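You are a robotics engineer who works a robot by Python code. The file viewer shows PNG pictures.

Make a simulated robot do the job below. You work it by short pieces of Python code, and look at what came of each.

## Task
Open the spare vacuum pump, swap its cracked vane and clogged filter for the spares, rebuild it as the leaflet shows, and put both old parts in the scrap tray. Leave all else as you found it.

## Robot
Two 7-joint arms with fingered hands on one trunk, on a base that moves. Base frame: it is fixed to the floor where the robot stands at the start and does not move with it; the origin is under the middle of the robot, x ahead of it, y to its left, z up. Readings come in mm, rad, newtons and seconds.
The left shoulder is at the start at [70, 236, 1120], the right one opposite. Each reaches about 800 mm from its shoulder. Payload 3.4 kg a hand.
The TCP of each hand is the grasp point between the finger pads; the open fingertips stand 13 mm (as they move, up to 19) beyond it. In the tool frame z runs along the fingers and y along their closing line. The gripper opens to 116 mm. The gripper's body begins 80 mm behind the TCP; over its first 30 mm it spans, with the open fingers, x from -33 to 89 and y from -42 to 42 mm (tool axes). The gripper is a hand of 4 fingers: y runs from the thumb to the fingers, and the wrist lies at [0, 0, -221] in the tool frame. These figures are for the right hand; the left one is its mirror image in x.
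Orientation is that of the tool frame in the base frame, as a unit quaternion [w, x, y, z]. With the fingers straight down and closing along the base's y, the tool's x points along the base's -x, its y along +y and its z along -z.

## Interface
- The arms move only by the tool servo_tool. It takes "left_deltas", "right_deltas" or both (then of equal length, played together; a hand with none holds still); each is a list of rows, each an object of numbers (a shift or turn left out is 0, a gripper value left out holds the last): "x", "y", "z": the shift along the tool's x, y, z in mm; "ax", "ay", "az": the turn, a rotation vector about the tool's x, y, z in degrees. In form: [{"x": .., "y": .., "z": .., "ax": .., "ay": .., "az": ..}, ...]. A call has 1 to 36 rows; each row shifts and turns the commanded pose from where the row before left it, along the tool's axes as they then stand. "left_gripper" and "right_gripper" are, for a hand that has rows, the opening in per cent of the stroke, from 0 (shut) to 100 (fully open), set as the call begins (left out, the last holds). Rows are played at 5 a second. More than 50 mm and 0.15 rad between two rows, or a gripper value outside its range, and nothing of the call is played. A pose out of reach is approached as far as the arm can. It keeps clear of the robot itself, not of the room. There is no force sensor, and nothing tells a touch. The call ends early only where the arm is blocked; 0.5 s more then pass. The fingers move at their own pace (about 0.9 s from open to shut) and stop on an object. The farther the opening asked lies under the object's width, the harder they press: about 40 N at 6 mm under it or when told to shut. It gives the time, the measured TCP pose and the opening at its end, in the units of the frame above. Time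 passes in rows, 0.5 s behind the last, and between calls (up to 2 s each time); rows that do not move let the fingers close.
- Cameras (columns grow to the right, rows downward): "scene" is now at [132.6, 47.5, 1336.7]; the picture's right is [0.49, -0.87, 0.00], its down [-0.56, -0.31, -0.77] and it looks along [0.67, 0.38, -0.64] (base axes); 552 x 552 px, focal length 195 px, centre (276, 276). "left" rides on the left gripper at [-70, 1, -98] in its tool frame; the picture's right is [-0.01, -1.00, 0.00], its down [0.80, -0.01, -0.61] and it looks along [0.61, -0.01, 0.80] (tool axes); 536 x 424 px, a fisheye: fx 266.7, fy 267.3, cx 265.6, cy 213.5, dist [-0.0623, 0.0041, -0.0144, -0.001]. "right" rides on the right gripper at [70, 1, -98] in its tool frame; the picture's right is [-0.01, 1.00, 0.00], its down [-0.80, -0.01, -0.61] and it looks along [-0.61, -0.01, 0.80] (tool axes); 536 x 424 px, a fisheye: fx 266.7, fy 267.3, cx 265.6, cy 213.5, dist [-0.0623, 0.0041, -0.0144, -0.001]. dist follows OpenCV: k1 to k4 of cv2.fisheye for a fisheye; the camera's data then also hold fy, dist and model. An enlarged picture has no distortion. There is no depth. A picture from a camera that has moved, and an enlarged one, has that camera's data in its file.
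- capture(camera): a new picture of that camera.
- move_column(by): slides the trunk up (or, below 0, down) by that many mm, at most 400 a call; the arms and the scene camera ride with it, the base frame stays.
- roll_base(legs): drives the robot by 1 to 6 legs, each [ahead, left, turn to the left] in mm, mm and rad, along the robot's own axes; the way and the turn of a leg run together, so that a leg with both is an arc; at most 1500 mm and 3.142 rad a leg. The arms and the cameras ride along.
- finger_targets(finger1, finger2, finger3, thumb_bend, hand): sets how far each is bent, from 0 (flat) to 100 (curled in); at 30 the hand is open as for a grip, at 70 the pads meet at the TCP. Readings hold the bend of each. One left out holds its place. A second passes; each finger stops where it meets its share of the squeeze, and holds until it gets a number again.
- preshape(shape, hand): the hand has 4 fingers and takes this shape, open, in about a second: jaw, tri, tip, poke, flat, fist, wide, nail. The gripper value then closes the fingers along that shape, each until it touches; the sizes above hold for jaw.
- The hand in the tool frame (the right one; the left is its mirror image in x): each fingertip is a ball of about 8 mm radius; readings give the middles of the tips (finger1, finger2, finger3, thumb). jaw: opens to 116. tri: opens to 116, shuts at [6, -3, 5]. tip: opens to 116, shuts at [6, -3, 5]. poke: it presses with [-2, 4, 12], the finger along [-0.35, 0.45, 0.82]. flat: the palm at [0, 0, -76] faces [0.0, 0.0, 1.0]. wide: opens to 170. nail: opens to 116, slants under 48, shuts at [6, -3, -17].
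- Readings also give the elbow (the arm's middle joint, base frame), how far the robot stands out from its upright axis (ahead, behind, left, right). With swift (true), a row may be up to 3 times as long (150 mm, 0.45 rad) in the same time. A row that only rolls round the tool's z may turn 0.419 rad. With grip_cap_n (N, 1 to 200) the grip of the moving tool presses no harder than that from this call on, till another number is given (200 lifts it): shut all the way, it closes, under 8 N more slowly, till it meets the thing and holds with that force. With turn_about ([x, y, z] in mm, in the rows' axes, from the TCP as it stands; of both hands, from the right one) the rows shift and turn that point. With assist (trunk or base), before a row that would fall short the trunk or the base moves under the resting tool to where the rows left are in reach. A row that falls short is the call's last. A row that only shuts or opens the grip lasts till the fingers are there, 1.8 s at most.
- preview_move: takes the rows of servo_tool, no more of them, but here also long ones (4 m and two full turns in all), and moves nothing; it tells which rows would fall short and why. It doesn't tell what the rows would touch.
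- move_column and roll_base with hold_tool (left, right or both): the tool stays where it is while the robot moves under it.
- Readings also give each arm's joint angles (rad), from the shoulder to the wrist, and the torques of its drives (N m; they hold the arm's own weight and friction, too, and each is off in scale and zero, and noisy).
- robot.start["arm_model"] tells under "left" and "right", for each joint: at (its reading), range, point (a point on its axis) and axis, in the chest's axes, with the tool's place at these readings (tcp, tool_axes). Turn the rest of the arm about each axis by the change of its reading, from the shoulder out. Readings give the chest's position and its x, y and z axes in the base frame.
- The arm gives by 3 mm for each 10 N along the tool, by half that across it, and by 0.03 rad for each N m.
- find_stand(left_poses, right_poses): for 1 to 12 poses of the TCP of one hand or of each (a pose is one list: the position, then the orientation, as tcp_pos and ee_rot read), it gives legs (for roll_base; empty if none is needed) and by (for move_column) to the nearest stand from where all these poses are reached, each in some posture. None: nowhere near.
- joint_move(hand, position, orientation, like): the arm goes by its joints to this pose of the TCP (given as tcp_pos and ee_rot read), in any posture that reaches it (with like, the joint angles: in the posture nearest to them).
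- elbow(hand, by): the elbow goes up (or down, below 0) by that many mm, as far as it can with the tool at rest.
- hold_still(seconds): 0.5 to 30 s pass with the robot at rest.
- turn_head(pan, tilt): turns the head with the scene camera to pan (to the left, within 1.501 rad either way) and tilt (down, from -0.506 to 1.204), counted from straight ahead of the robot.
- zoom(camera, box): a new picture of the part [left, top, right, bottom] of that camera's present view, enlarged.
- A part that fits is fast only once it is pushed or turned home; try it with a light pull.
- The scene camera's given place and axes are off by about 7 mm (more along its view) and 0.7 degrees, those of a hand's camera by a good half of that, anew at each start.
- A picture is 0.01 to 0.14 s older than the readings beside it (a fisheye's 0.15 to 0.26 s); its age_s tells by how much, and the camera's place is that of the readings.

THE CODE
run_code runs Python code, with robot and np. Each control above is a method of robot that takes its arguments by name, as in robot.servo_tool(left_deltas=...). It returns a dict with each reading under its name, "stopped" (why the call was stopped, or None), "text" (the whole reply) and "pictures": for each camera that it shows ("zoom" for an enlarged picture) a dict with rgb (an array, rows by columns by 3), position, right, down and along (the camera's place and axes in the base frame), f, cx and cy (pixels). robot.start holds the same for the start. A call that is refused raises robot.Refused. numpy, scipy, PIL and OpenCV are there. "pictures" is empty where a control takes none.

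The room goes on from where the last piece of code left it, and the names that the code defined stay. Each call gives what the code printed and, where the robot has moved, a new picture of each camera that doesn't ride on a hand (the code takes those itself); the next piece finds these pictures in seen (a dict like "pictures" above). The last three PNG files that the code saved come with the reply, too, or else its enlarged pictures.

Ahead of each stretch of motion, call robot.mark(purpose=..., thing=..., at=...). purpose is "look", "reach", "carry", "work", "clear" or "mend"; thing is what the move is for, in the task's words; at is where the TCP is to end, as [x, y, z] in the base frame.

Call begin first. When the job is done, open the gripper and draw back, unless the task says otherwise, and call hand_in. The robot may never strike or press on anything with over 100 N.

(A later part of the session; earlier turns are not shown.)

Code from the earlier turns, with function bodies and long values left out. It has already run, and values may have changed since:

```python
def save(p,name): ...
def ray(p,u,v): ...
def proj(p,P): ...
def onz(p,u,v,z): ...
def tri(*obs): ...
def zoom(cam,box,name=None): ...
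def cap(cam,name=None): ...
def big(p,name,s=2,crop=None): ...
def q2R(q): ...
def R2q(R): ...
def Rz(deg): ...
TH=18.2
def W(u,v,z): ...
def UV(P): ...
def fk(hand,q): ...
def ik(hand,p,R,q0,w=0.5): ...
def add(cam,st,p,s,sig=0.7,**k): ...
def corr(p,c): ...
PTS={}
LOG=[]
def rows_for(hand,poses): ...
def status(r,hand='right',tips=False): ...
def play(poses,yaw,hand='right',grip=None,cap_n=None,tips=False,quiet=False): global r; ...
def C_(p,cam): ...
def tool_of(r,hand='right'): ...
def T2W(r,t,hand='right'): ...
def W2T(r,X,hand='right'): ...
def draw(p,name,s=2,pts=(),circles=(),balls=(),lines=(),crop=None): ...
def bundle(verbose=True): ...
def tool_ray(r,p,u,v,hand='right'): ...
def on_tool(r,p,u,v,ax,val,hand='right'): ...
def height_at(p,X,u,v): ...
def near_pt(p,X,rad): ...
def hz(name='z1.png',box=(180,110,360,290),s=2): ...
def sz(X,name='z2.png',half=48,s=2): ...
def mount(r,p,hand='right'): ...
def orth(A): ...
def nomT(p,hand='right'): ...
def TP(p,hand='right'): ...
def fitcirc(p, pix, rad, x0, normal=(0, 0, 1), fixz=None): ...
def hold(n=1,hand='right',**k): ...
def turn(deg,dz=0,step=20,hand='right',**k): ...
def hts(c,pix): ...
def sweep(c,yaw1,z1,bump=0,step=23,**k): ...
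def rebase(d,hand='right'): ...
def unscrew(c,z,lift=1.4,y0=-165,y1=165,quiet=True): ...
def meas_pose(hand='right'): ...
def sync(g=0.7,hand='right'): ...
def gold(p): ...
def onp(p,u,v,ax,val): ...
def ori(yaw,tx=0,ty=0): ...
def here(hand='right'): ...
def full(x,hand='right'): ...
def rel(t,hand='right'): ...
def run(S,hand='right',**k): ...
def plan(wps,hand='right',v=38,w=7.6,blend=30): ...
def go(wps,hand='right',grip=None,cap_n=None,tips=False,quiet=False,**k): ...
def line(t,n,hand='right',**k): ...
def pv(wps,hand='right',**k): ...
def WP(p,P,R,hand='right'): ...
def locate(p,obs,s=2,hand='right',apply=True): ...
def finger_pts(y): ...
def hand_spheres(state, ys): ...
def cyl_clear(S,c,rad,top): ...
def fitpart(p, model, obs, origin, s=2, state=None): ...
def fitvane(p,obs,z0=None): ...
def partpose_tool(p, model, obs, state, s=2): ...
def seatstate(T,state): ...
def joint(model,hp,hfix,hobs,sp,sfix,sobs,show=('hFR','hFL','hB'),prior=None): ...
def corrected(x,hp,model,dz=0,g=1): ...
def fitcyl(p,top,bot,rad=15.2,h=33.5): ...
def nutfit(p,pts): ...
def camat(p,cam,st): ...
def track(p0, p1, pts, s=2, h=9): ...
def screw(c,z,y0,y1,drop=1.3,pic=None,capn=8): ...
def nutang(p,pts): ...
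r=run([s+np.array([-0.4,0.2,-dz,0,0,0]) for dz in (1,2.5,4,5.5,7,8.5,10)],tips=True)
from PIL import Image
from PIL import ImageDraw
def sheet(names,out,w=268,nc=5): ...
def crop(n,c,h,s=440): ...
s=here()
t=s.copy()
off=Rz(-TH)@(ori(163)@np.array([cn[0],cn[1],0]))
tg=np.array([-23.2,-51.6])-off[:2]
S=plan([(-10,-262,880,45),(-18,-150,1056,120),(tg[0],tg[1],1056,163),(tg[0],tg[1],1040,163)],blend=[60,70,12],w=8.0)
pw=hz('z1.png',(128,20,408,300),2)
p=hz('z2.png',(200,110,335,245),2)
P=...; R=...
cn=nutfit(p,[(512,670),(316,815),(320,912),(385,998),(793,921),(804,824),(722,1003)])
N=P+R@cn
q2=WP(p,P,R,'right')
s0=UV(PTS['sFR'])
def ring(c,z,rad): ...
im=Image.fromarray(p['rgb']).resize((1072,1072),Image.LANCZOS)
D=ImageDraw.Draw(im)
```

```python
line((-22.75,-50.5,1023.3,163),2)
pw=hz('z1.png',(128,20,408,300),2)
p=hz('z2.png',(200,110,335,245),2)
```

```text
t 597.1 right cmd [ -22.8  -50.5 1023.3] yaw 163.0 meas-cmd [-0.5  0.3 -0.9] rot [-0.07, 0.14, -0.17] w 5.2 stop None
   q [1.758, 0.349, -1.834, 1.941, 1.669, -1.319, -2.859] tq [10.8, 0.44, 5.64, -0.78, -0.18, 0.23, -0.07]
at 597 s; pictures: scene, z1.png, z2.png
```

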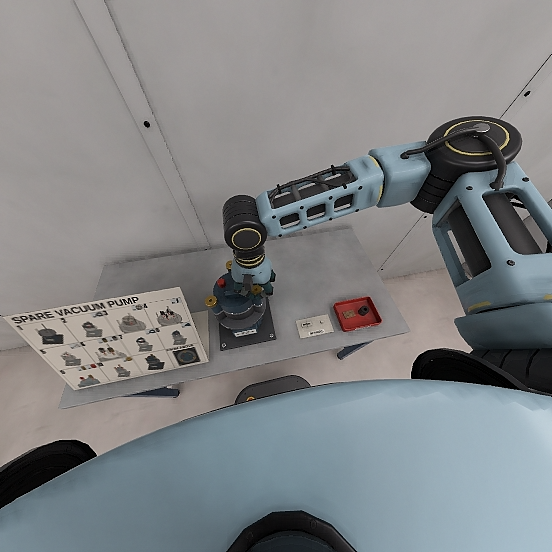

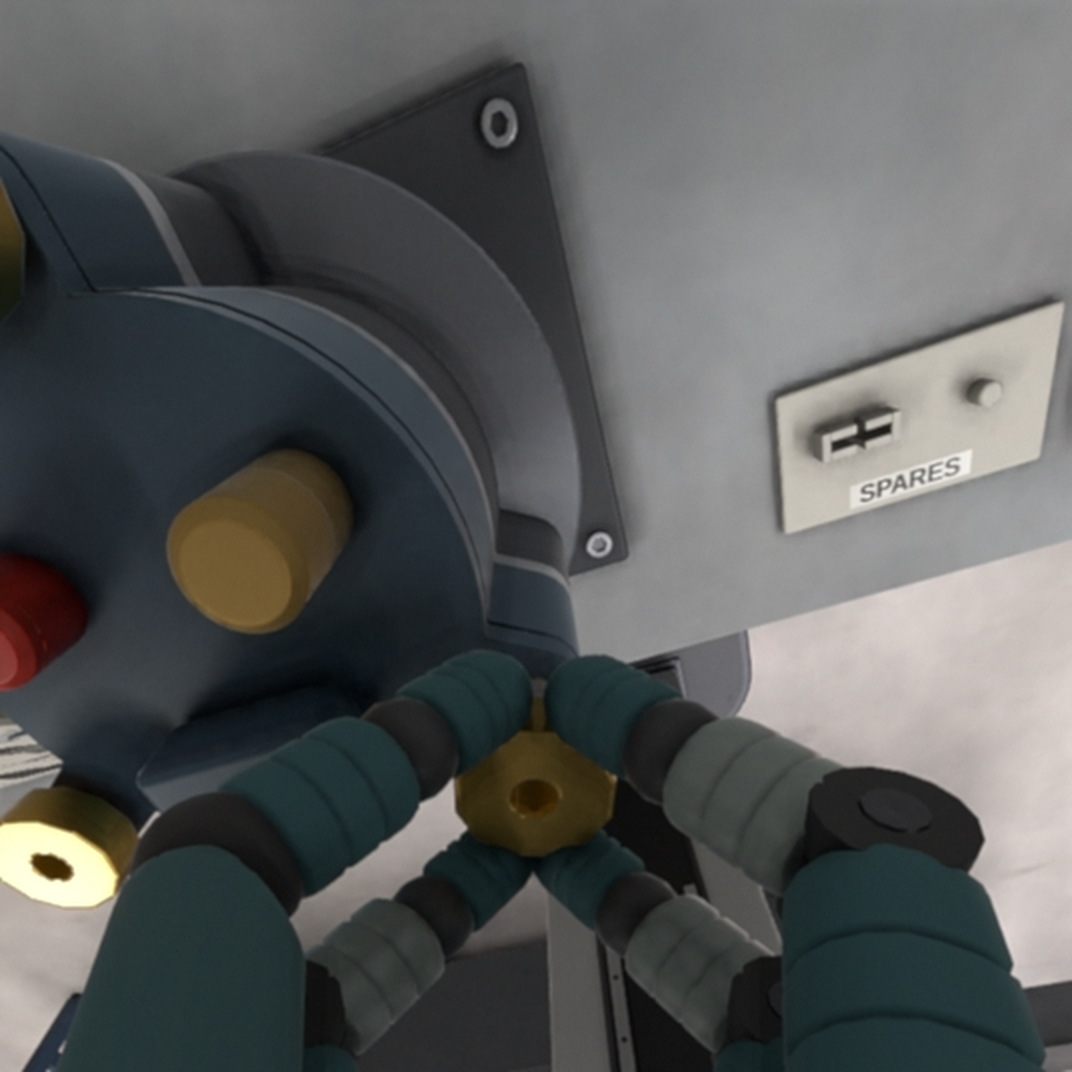

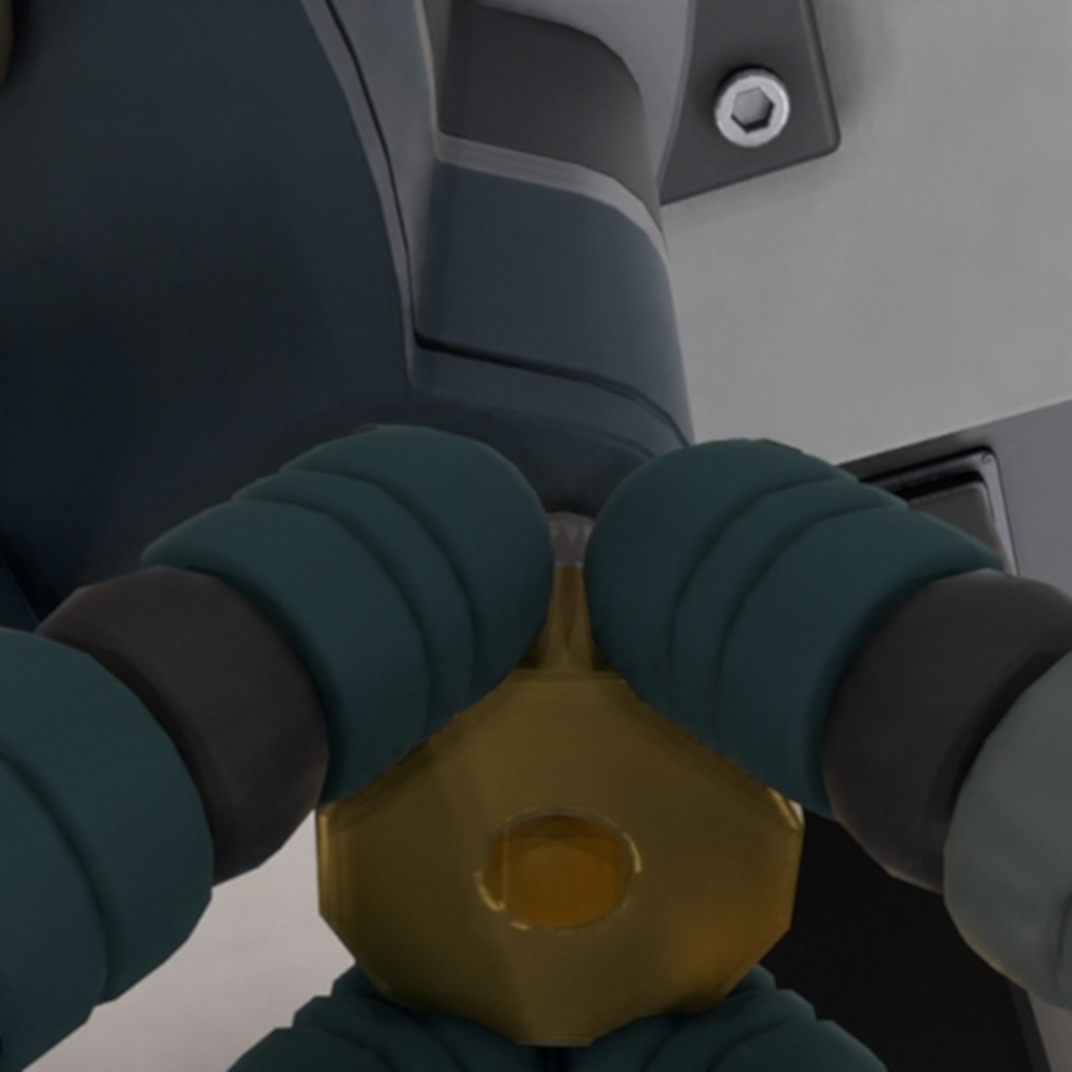

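```python
q,P,R=locate(pw,dict(bBR=(499,123),bFR=(599,544),cBL=(774,395),cFL=(785,535),cBR=(1065,300),cFR=(1041,461),vbrass=(230,572),nFL=(51,867)),apply=False)
N=P+R@cn; print('nut top',UV(N),'err',UV(PTS['sFR'])-UV(N))
```

```text
located [ -24.8  -49.9 1023. ] vs cmd [-2.1  0.6 -0.3] vs reading [-1.2 -0.   0.9] rot [0.24, 0.14, -0.2] res [-0.1 -0.2 -0.   0.2  1.   1.7 -0.1 -1.1 -0.4  0.3 -1.2 -2.4  1.3  0.3 -1.7  0.6]
nut top [ -24.7  -51.1 1024.9] err [  1.5  -0.5 -21. ]
at 597 s; pictures: none, as the robot has not moved
```

```python
line((-21.85,-50.9,1021.6,163),2)
pw0=pw
pw=hz('z1.png',(128,20,408,300),2)
p=hz('z2.png',(200,110,335,245),2)
```

```text
t 597.9 right cmd [ -21.8  -50.9 1021.6] yaw 163.0 meas-cmd [ 1.   0.3 -0.3] rot [-0.04, 0.25, -0.17] w 5.2 stop None
   q [1.754, 0.347, -1.838, 1.937, 1.665, -1.318, -2.862] tq [10.37, -1.17, 6.56, -1.09, -0.14, 0.19, -0.07]
at 598 s; pictures: scene, z1.png, z2.png
```

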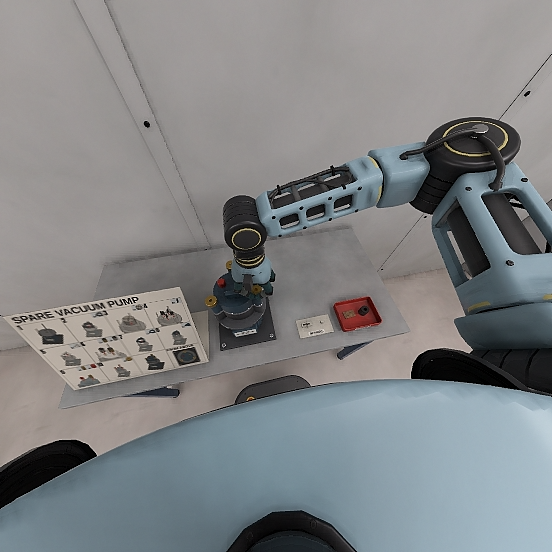

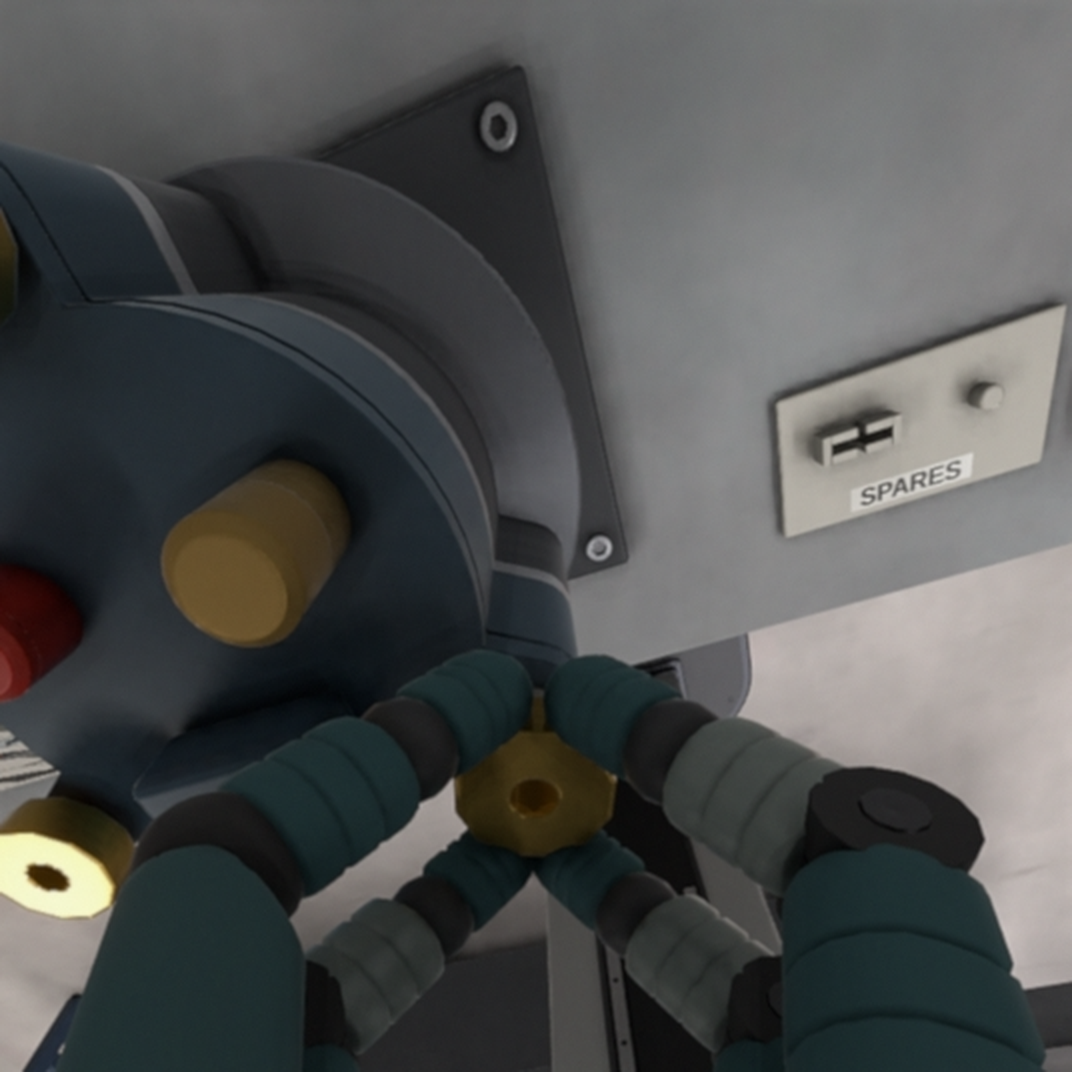

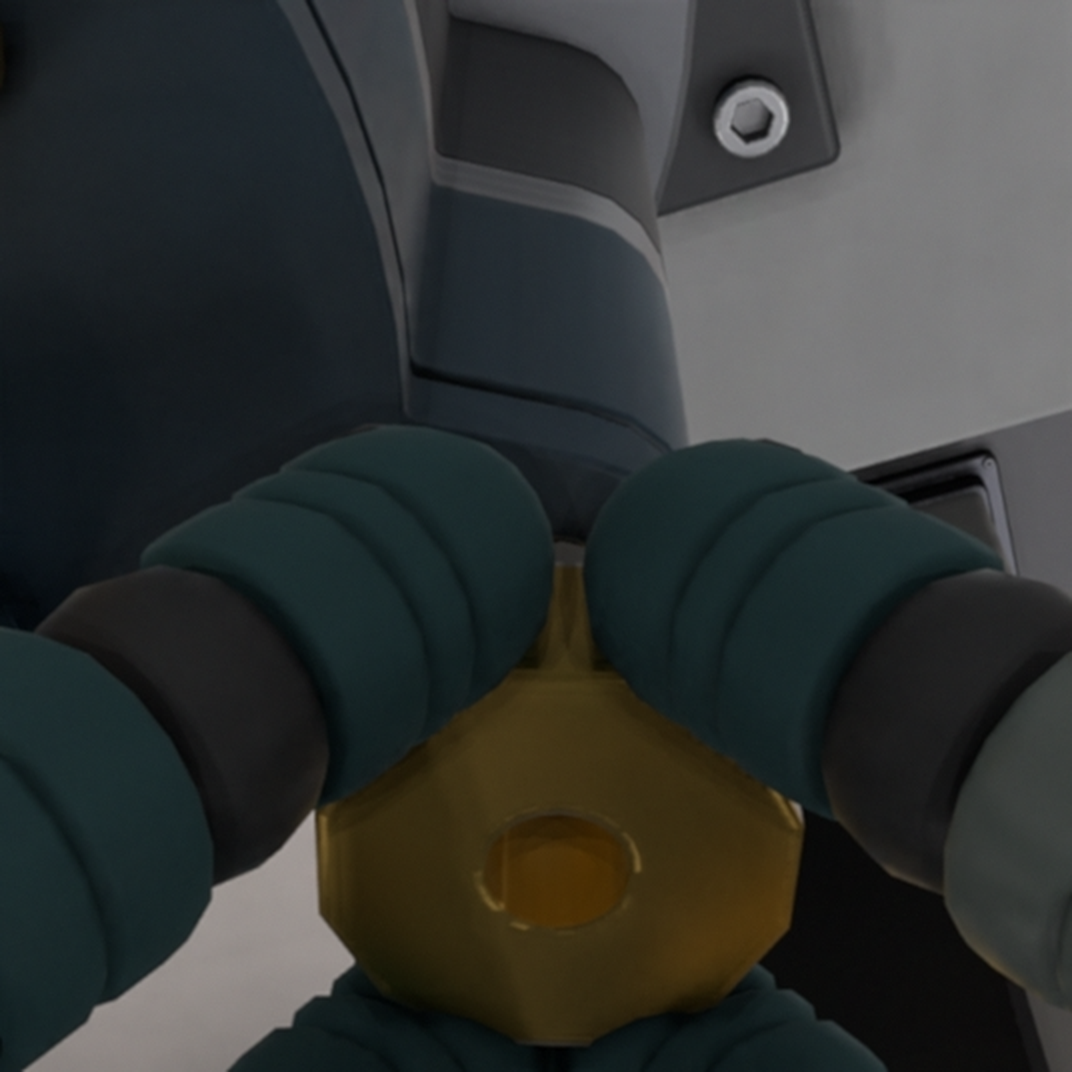

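```python
q,P,R=locate(pw,dict(bBR=(498,126),bFR=(599,548),cBL=(775,399),cFL=(785,538),cBR=(1067,303),cFR=(1042,464),vbrass=(224,586),nFL=(47,877)),apply=False)
N=P+R@cn; print('nut top',UV(N),'err',UV(PTS['sFR'])-UV(N))
```

```text
located [ -23.8  -50.7 1020.9] vs cmd [-1.9  0.2 -0.7] vs reading [-2.2 -0.6  0.1] rot [0.29, 0.15, -0.19] res [ 0.1 -0.1 -0.1 -0.2  0.6  1.4  0.1 -0.9 -0.7  0.5 -1.  -2.2  1.6  0.3 -1.8  0.5]
nut top [ -23.6  -51.8 1022.8] err [  0.4   0.3 -18.9]
at 598 s; pictures: none, as the robot has not moved
```

```python
line((-21.8,-50.8,1013.6,163),6,tips=True)
pw=hz('z1.png',(128,20,408,300),2)
p=hz('z2.png',(222,165,312,255),2)
```

```text
t 599.3 right cmd [ -21.8  -50.8 1013.6] yaw 163.0 meas-cmd [ 0.5 -0.8  0. ] rot [-0.04, 0.25, -0.17] w 5.2 stop None
   q [1.742, 0.346, -1.847, 1.93, 1.653, -1.311, -2.864] tq [11.16, -0.6, 6.02, -1.95, -0.69, 0.33, -0.07]
   tips [[19.1, 10.6, 3.3], [-18.9, 8.4, 4.3], [-18.3, -7.5, 2.6], [19.0, -6.7, 2.7]] [69.0, 70.0, 71.0, 69.0]
at 599 s; pictures: scene, z1.png, z2.png
```

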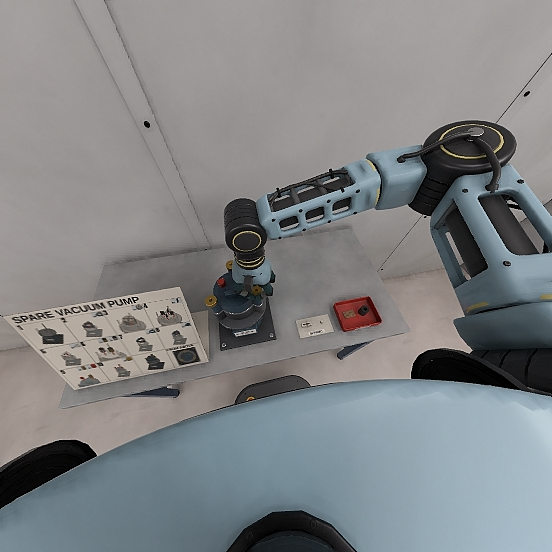

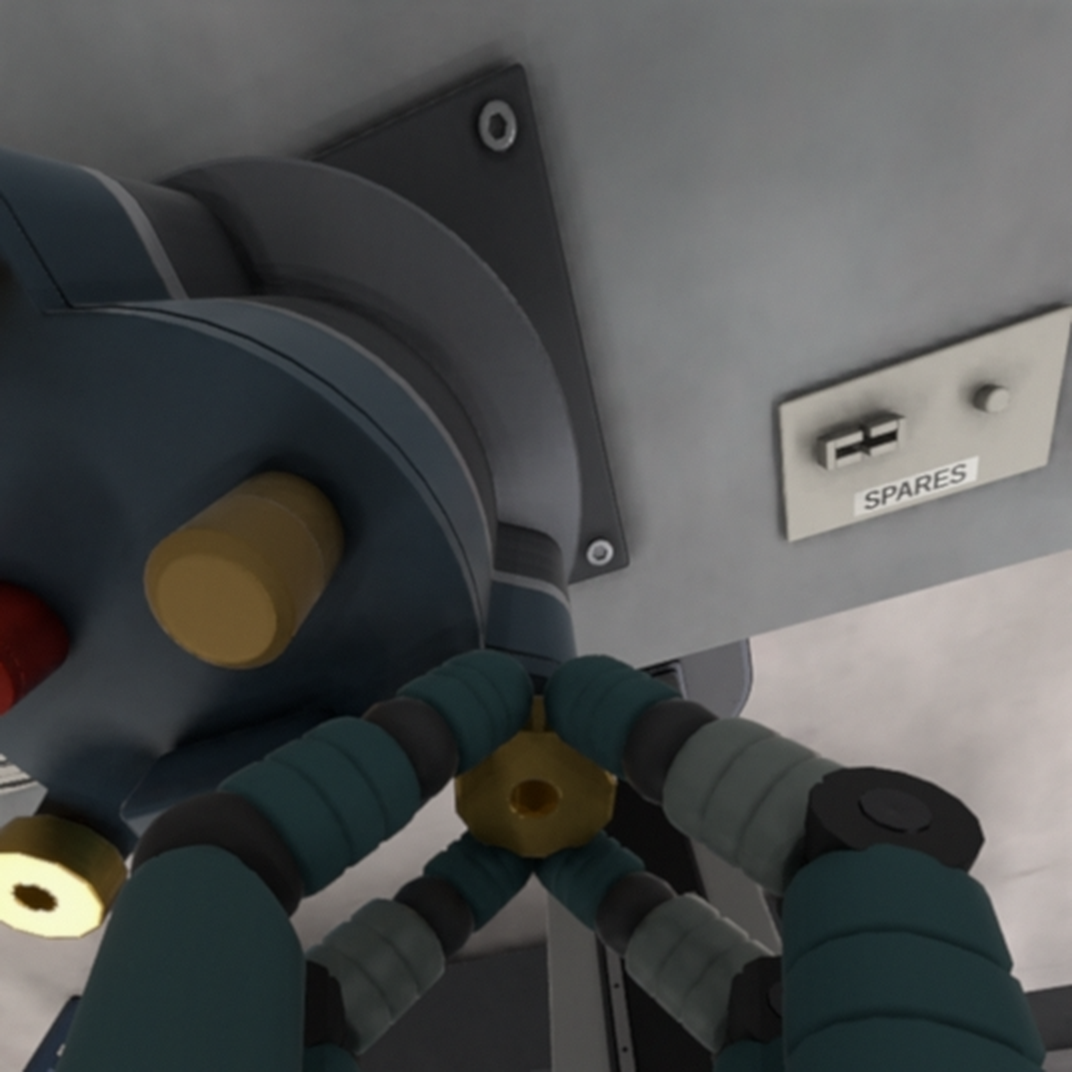

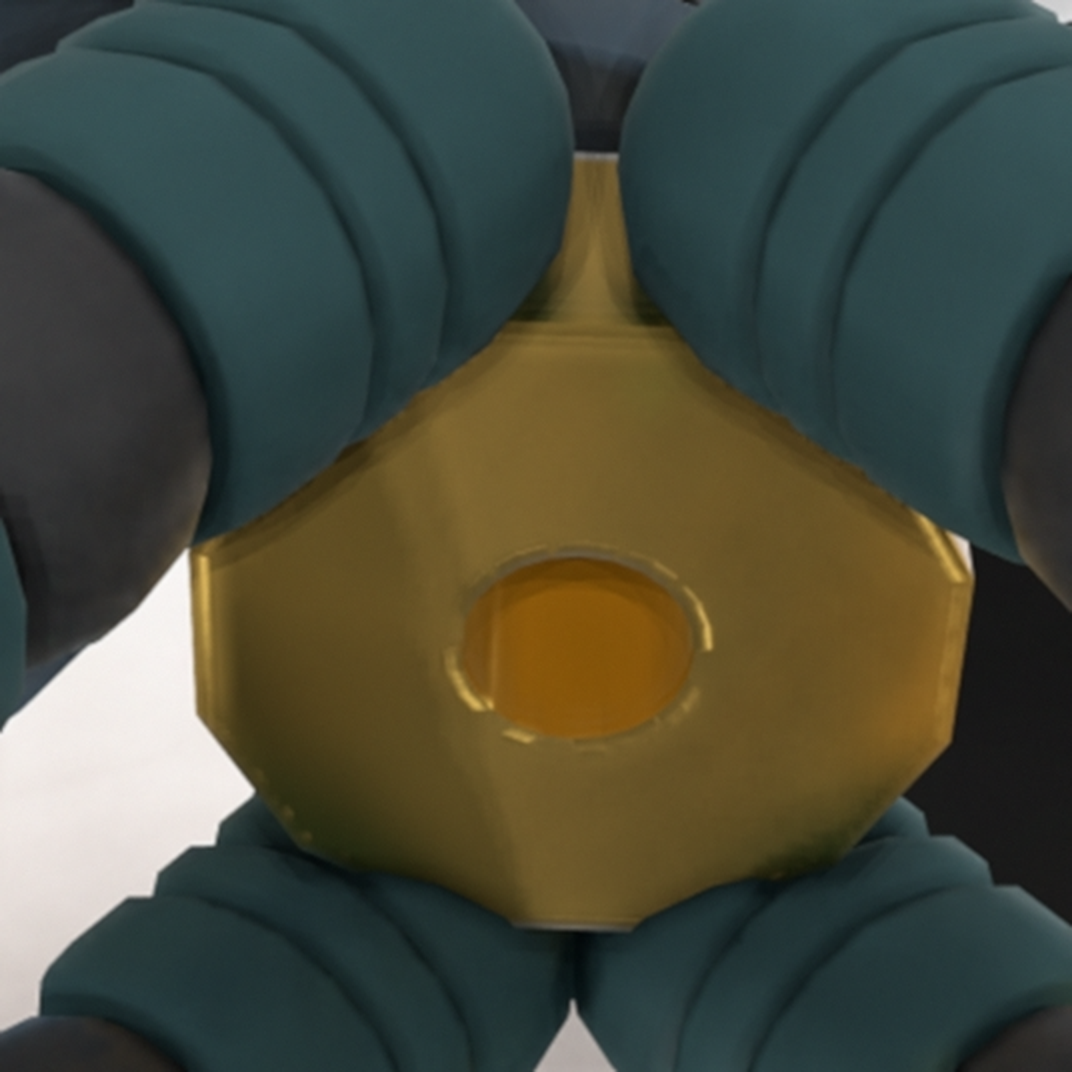

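```python
q,P,R=locate(pw,dict(bBR=(497,125),bFR=(600,552),cBL=(778,402),cFL=(788,542),cFR=(1048,467),vbrass=(210,607),nFL=(35,897)),apply=False)
cn=nutfit(p,[(191,548),(197,716),(951,744),(974,578),(503,322),(680,325)])
N=P+R@cn; print('nut top',UV(N),'err',UV(PTS['sFR'])-UV(N))
```

```text
located [ -23.   -51.  1015.5] vs cmd [-1.2 -0.2  1.9] vs reading [-1.2 -0.1  1.4] rot [0.29, 0.21, -0.2] res [ 0.2  0.1 -0.4  0.   0.5  1.3 -0.1 -0.9 -1.1 -2.   1.6  0.4 -2.3  0.5]
nut [ 0.9  1.  -2.5] [ 0.1 -0.1  0.1 -0.1  0.  -0. ]
nut top [ -22.5  -52.3 1018. ] err [ -0.7   0.7 -14.1]
at 599 s; pictures: none, as the robot has not moved
```

```python
pw1=hz('z1.png',(128,20,408,300),2)
ob=dict(bBR=(497,125),bFR=(600,552),cBL=(778,402),cFL=(788,542),cFR=(1048,467),vbrass=(210,607),nFL=(35,897),k=(70,306),e=(495,572),br=(150,590))
print(track(pw,pw1,ob))
print(pw['position'],pw1['position'],pw.get('age_s'),pw1.get('age_s'))
print([ (l[3]['time'],l[3]['right_tcp_pos'],l[3].get('chest_pos')) for l in LOG[-5:]]); print(list(r.keys()))
```

```text
{'bBR': (np.float32(496.9749), np.float32(124.99548)), 'bFR': (np.float32(600.0015), np.float32(551.99677)), 'cBL': (np.float32(778.0002), np.float32(402.00452)), 'cFL': (np.float32(787.97644), np.float32(541.9761)), 'k': (np.float32(69.983116), np.float32(306.02155)), 'e': (np.float32(494.9793), np.float32(572.0238)), 'br': (np.float32(150.01947), np.float32(589.87524))}
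[ 676.9  425.7 1112.2] [ 676.9  425.7 1112.2] 0.258 0.258
[(595.2, [604.0, 426.1, 1038.8], None), (596.4, [604.9, 425.5, 1025.3], None), (597.1, [605.6, 425.1, 1022.4], None), (597.9, [608.0, 425.4, 1021.3], None), (599.3, [607.9, 424.3, 1013.6], None)]
['stopped', 'text', 'time', 'left_tcp_pos', 'left_ee_rot', 'left_grip_width', 'left_shape', 'left_bend', 'left_fingertips', 'left_joint angles', 'left_joint torques', 'left_elbow', 'right_tcp_pos', 'right_ee_rot', 'right_grip_width', 'right_shape', 'right_bend', 'right_fingertips', 'right_joint angles', 'right_joint torques', 'right_elbow', "right joints allow a turn about the tool's z of", 'trunk travel left (down, up)', 'robot x, y, heading', 'stands out', 'chest position', 'chest axes', 'head pan, tilt', 'pictures']
at 599 s; pictures: z1.png
```

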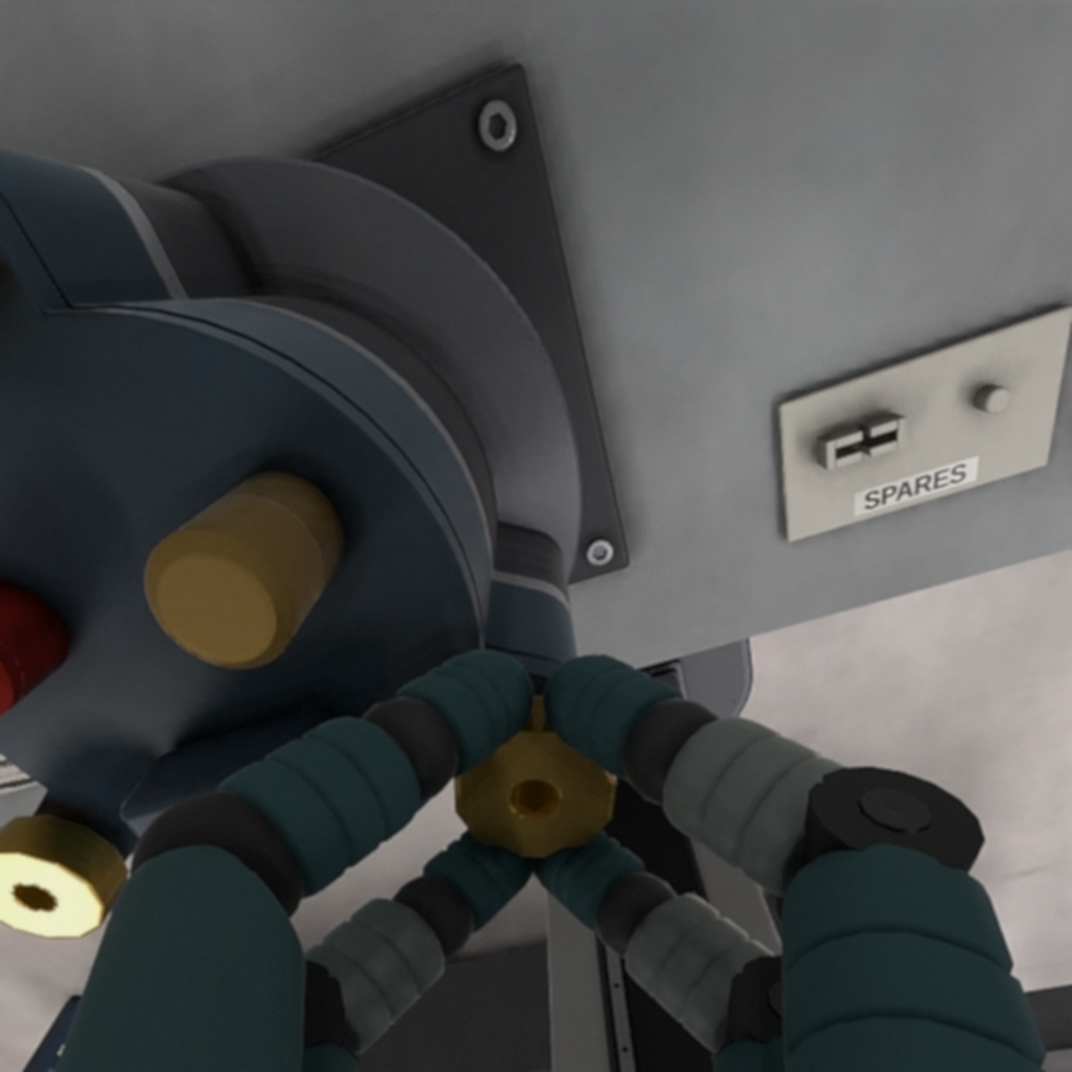

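```python
cFR=np.array([-22.3,-51.4])
robot.mark(purpose='work',thing='front-right nut',at=W(cFR[0],cFR[1],1005).tolist())
line((-22.1,-50.9,1012.0,163),1,grip=0,cap_n=8)
sweep(cFR,-165,1009.6,tips=True)
p=hz('z1.png',(222,165,312,255),2)
```

```text
t 599.9 right cmd [ -22.1  -50.9 1012. ] yaw 163.0 meas-cmd [-0.5 -0.3  0.8] rot [-0.04, 0.25, -0.28] w 5.2 stop None
   q [1.738, 0.344, -1.85, 1.932, 1.646, -1.306, -2.861] tq [11.56, -0.77, 6.77, -1.28, -0.71, 0.34, -0.01]
t 603.8 right cmd [ -22.3  -51.4 1009.6] yaw -165.0 meas-cmd [-0.2  0.2  0.6] rot [-0.22, 0.24, -0.21] w 5.9 stop None
   q [2.021, 0.227, -2.107, 1.932, 1.883, -1.047, 2.812] tq [11.72, 1.55, 4.92, -2.48, -0.53, 0.51, -0.03]
   tips [[18.5, 8.7, 3.1], [-18.7, 8.5, 3.2], [-18.3, -7.5, 2.6], [19.5, -6.8, 3.8]] [70.0, 71.0, 71.0, 69.0]
at 604 s; pictures: scene, z1.png
```

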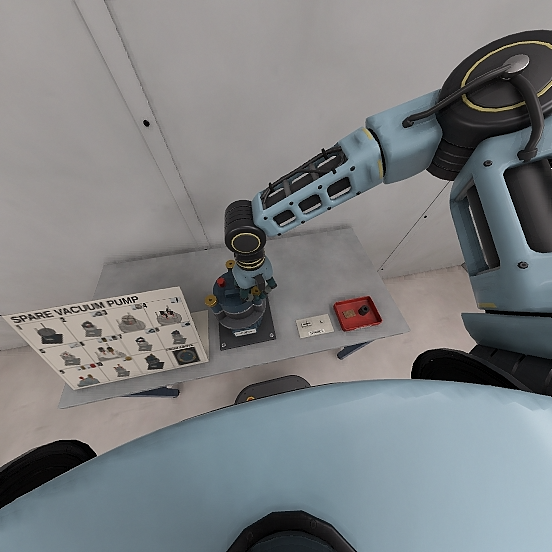

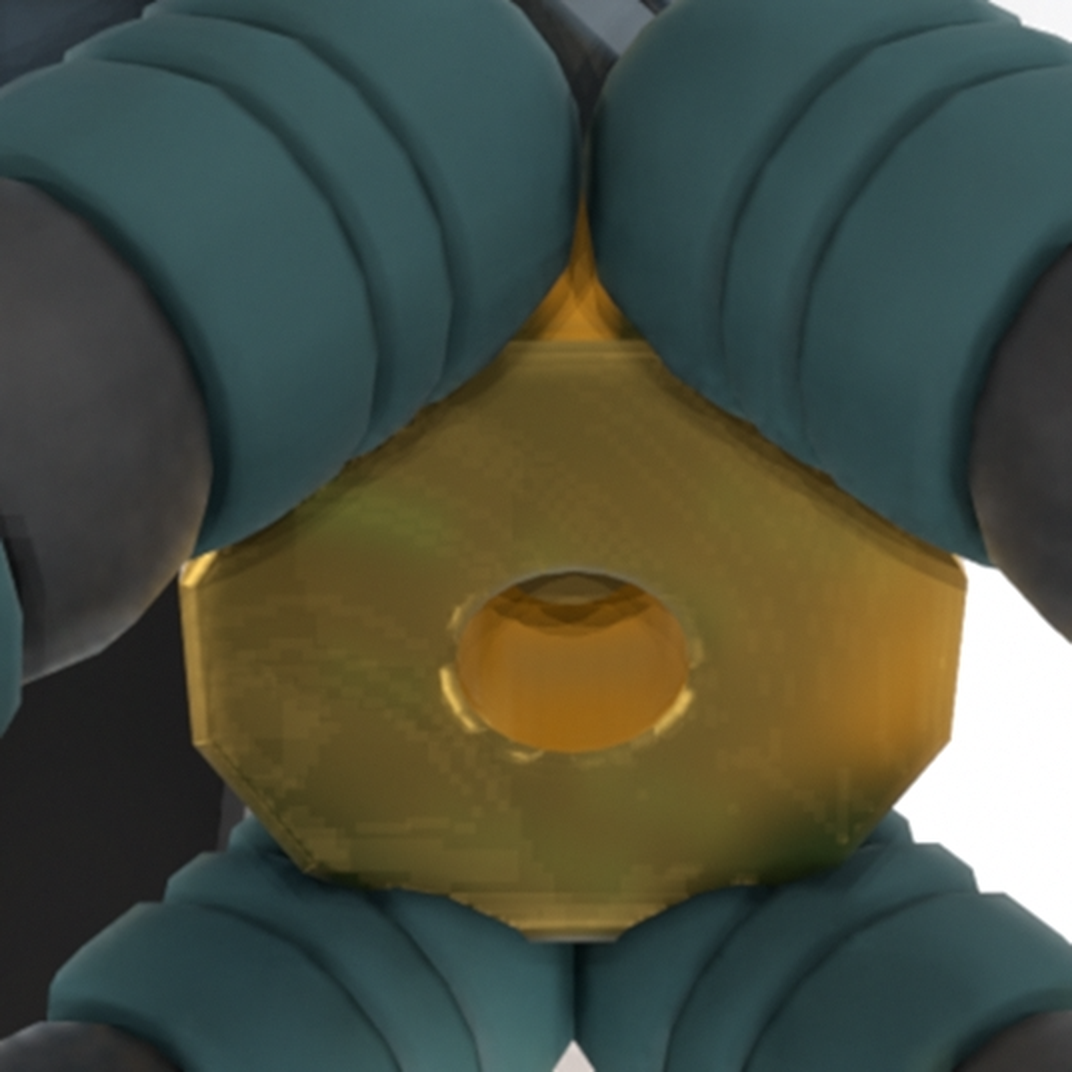

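```python
screw(cFR,1009.5,163,-165,pic='z1.png')
p=hz('z2.png',(222,165,312,255),2)
dz=r['right_tcp_pos'][2]-here()[2]
screw(cFR,1008.2-np.clip(dz,-2,1)*0.6+0.2,163,-165)
p=hz('z3.png',(222,165,312,255),2)
```

```text
t 612.5 right cmd [ -22.3  -51.4 1008.2] yaw -165.0 meas-cmd [-0.8 -1.3 -2.4] rot [-0.22, 0.35, -0.32] w 3.4 stop None
   q [1.995, 0.234, -2.091, 1.93, 1.861, -1.066, 2.819] tq [12.39, -0.19, 6.82, -3.85, -0.52, 1.18, -0.03]
   tips [[19.1, 9.5, 3.4], [-18.7, 4.1, 4.0], [-18.3, -3.2, 2.8], [18.7, -9.0, 3.4]] [69.0, 72.0, 72.0, 68.0]
t 621.5 right cmd [ -22.3  -51.4 1008.3] yaw -165.0 meas-cmd [-0.7  0.1 -2.2] rot [-0.11, 0.12, -0.21] w 4.7 stop None
   q [1.97, 0.251, -2.075, 1.934, 1.831, -1.08, 2.829] tq [12.25, 0.72, 6.25, -3.04, -0.53, 0.45, -0.03]
   tips [[18.6, 6.3, 2.7], [-18.7, 7.9, 3.6], [-19.3, -7.6, 2.9], [20.0, -5.6, 3.8]] [71.0, 71.0, 71.0, 75.0]
at 622 s; pictures: scene, z1.png, z2.png, z3.png
```

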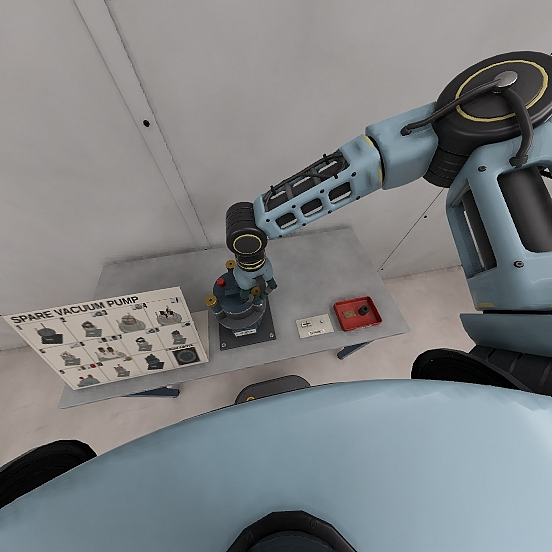

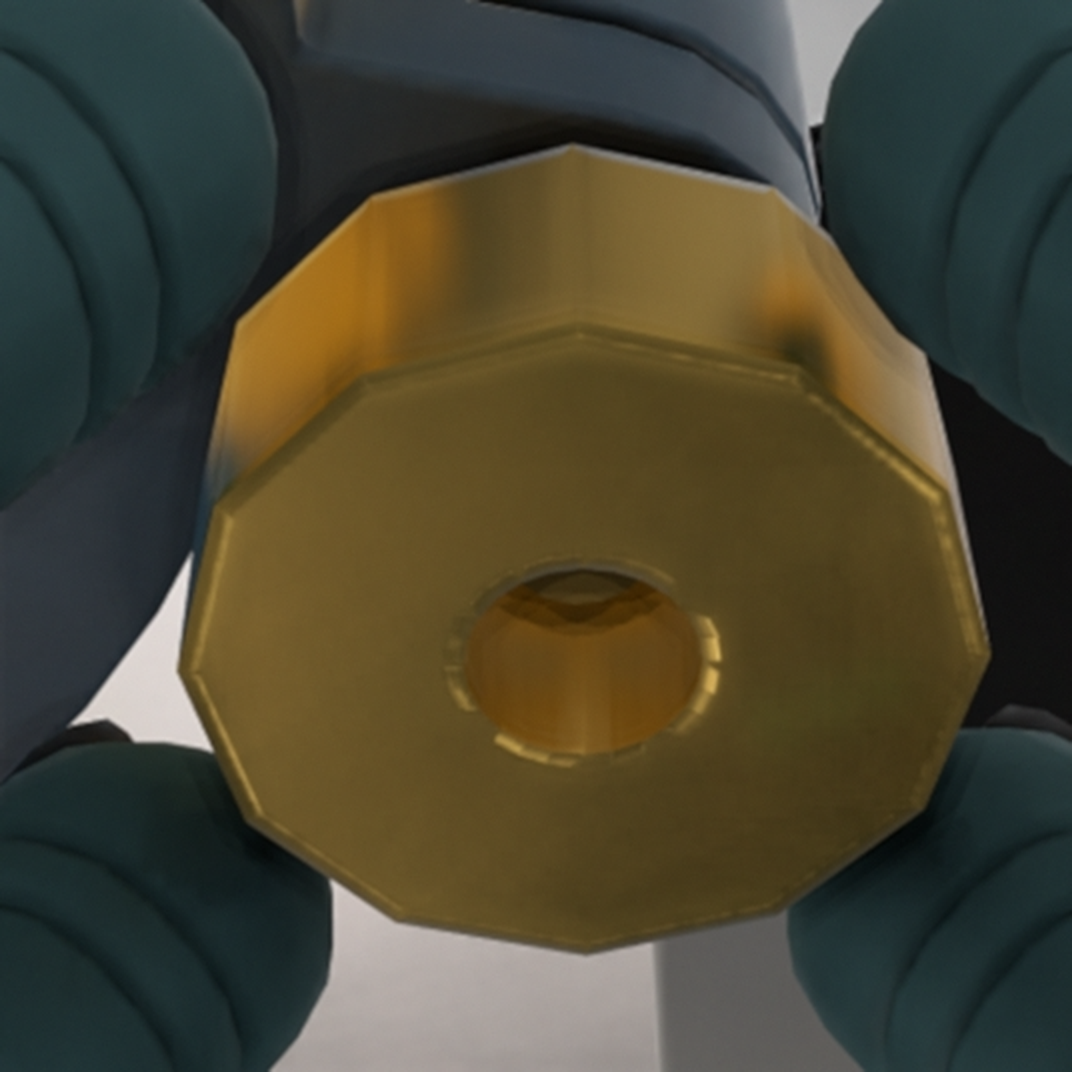

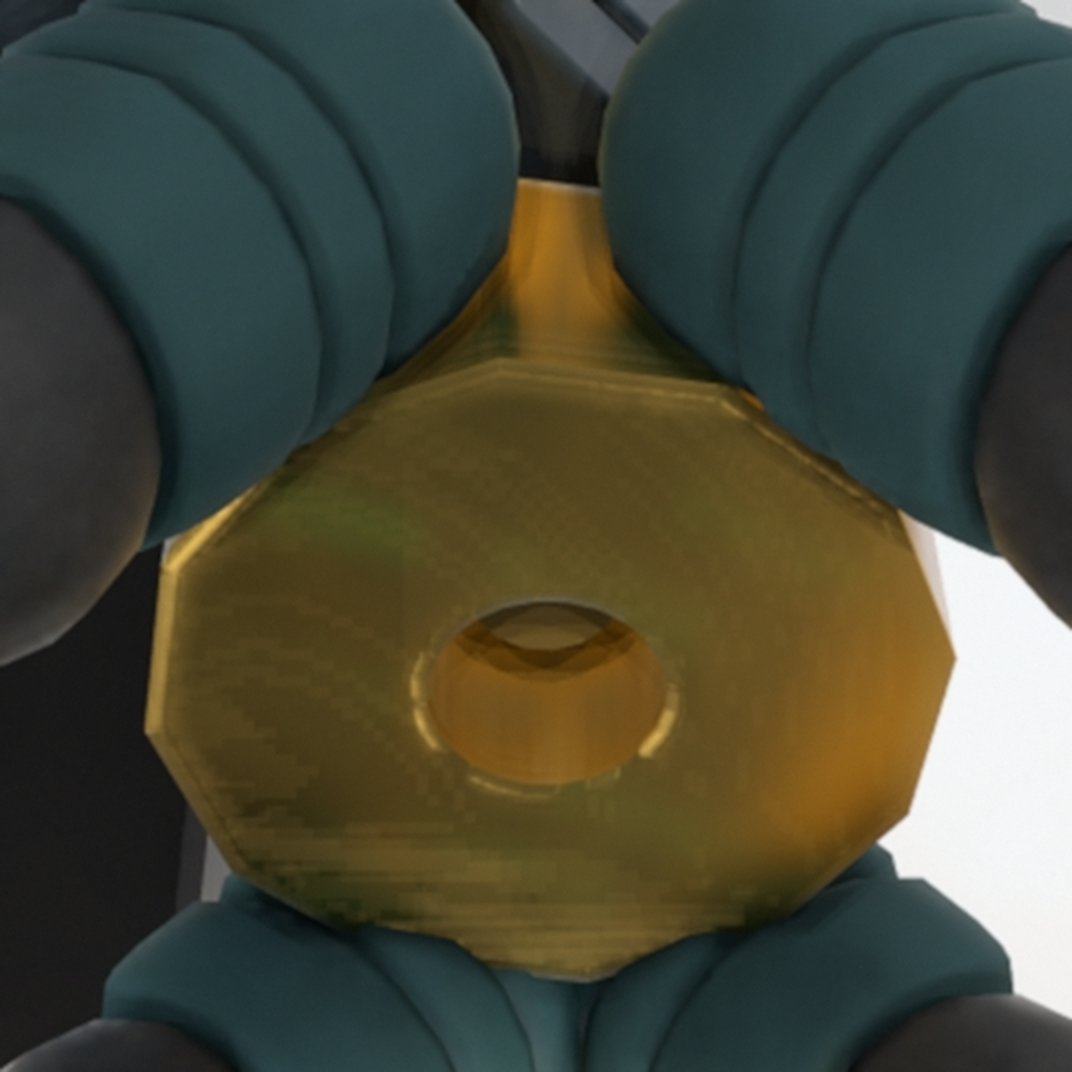

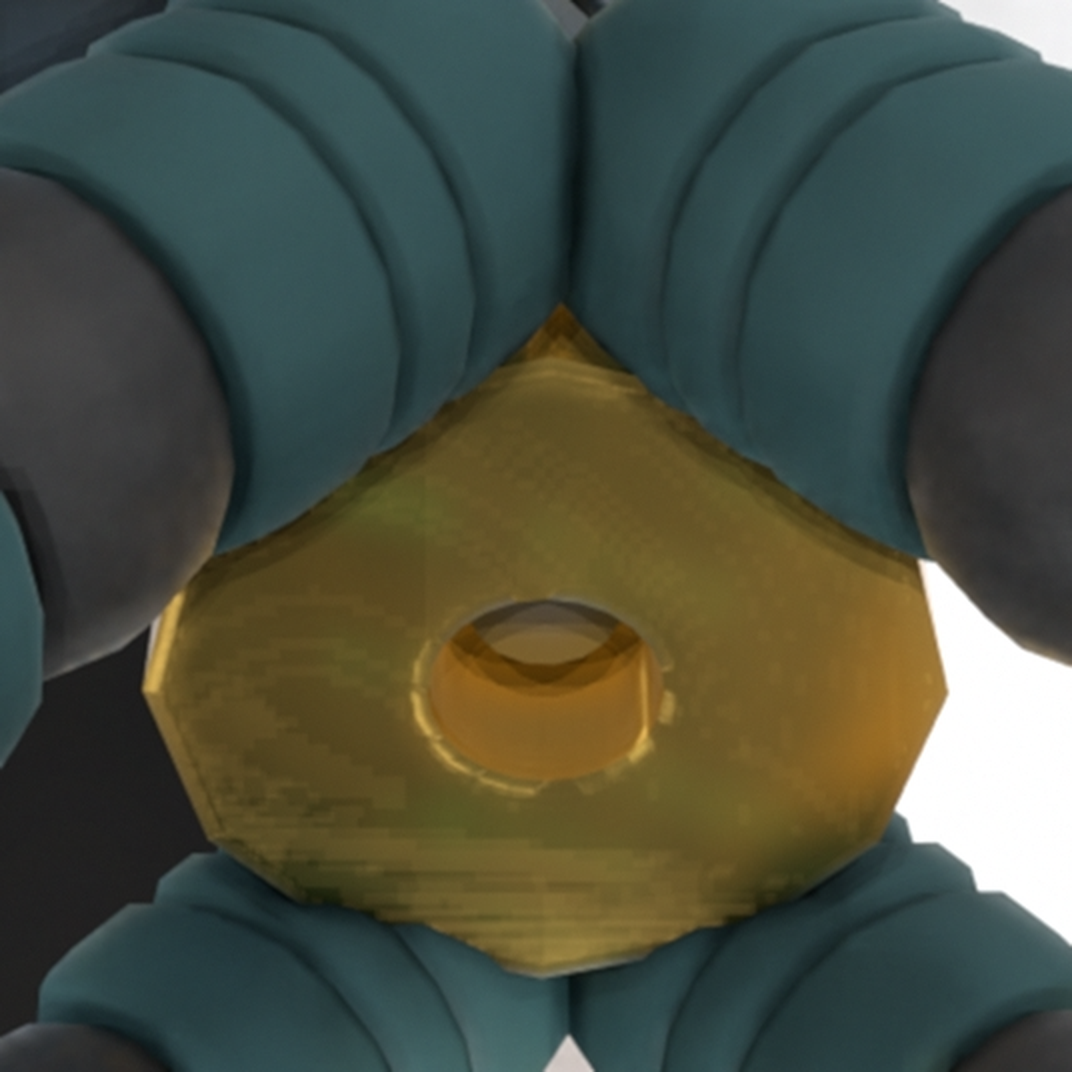

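```python
screw(cFR,1008.6,163,-165)
p=hz('z1.png',(222,165,312,255),2)
screw(cFR,1007.4,163,-165)
p=hz('z2.png',(222,165,312,255),2)
```

```text
t 630.5 right cmd [ -22.3  -51.4 1007.3] yaw -165.0 meas-cmd [ 0.2 -0.6 -1.6] rot [0.01, 0.23, -0.57] w 3.1 stop None
   q [1.953, 0.255, -2.058, 1.93, 1.815, -1.098, 2.84] tq [11.62, -0.63, 6.37, -2.08, -0.25, 0.96, -0.1]
   tips [[18.5, 7.9, 3.9], [-18.4, 7.0, 4.1], [-19.2, -8.1, 4.0], [19.3, -7.3, 3.0]] [70.0, 70.0, 70.0, 73.0]
t 639.8 right cmd [ -22.3  -51.4 1006.1] yaw -165.0 meas-cmd [ 0.1  1.  -2.3] rot [-0.23, 0.01, 0.41] w 0.0 stop None
   q [1.923, 0.264, -2.04, 1.932, 1.784, -1.117, 2.836] tq [12.74, 2.17, 5.9, -2.95, -0.34, -0.34, 0.18]
   tips [[19.0, 1.7, 2.7], [-19.2, 10.4, 4.4], [-19.1, -4.6, 2.4], [18.8, -5.9, 4.6]] [73.0, 68.0, 72.0, 70.0]
at 640 s; pictures: scene, z1.png, z2.png
```

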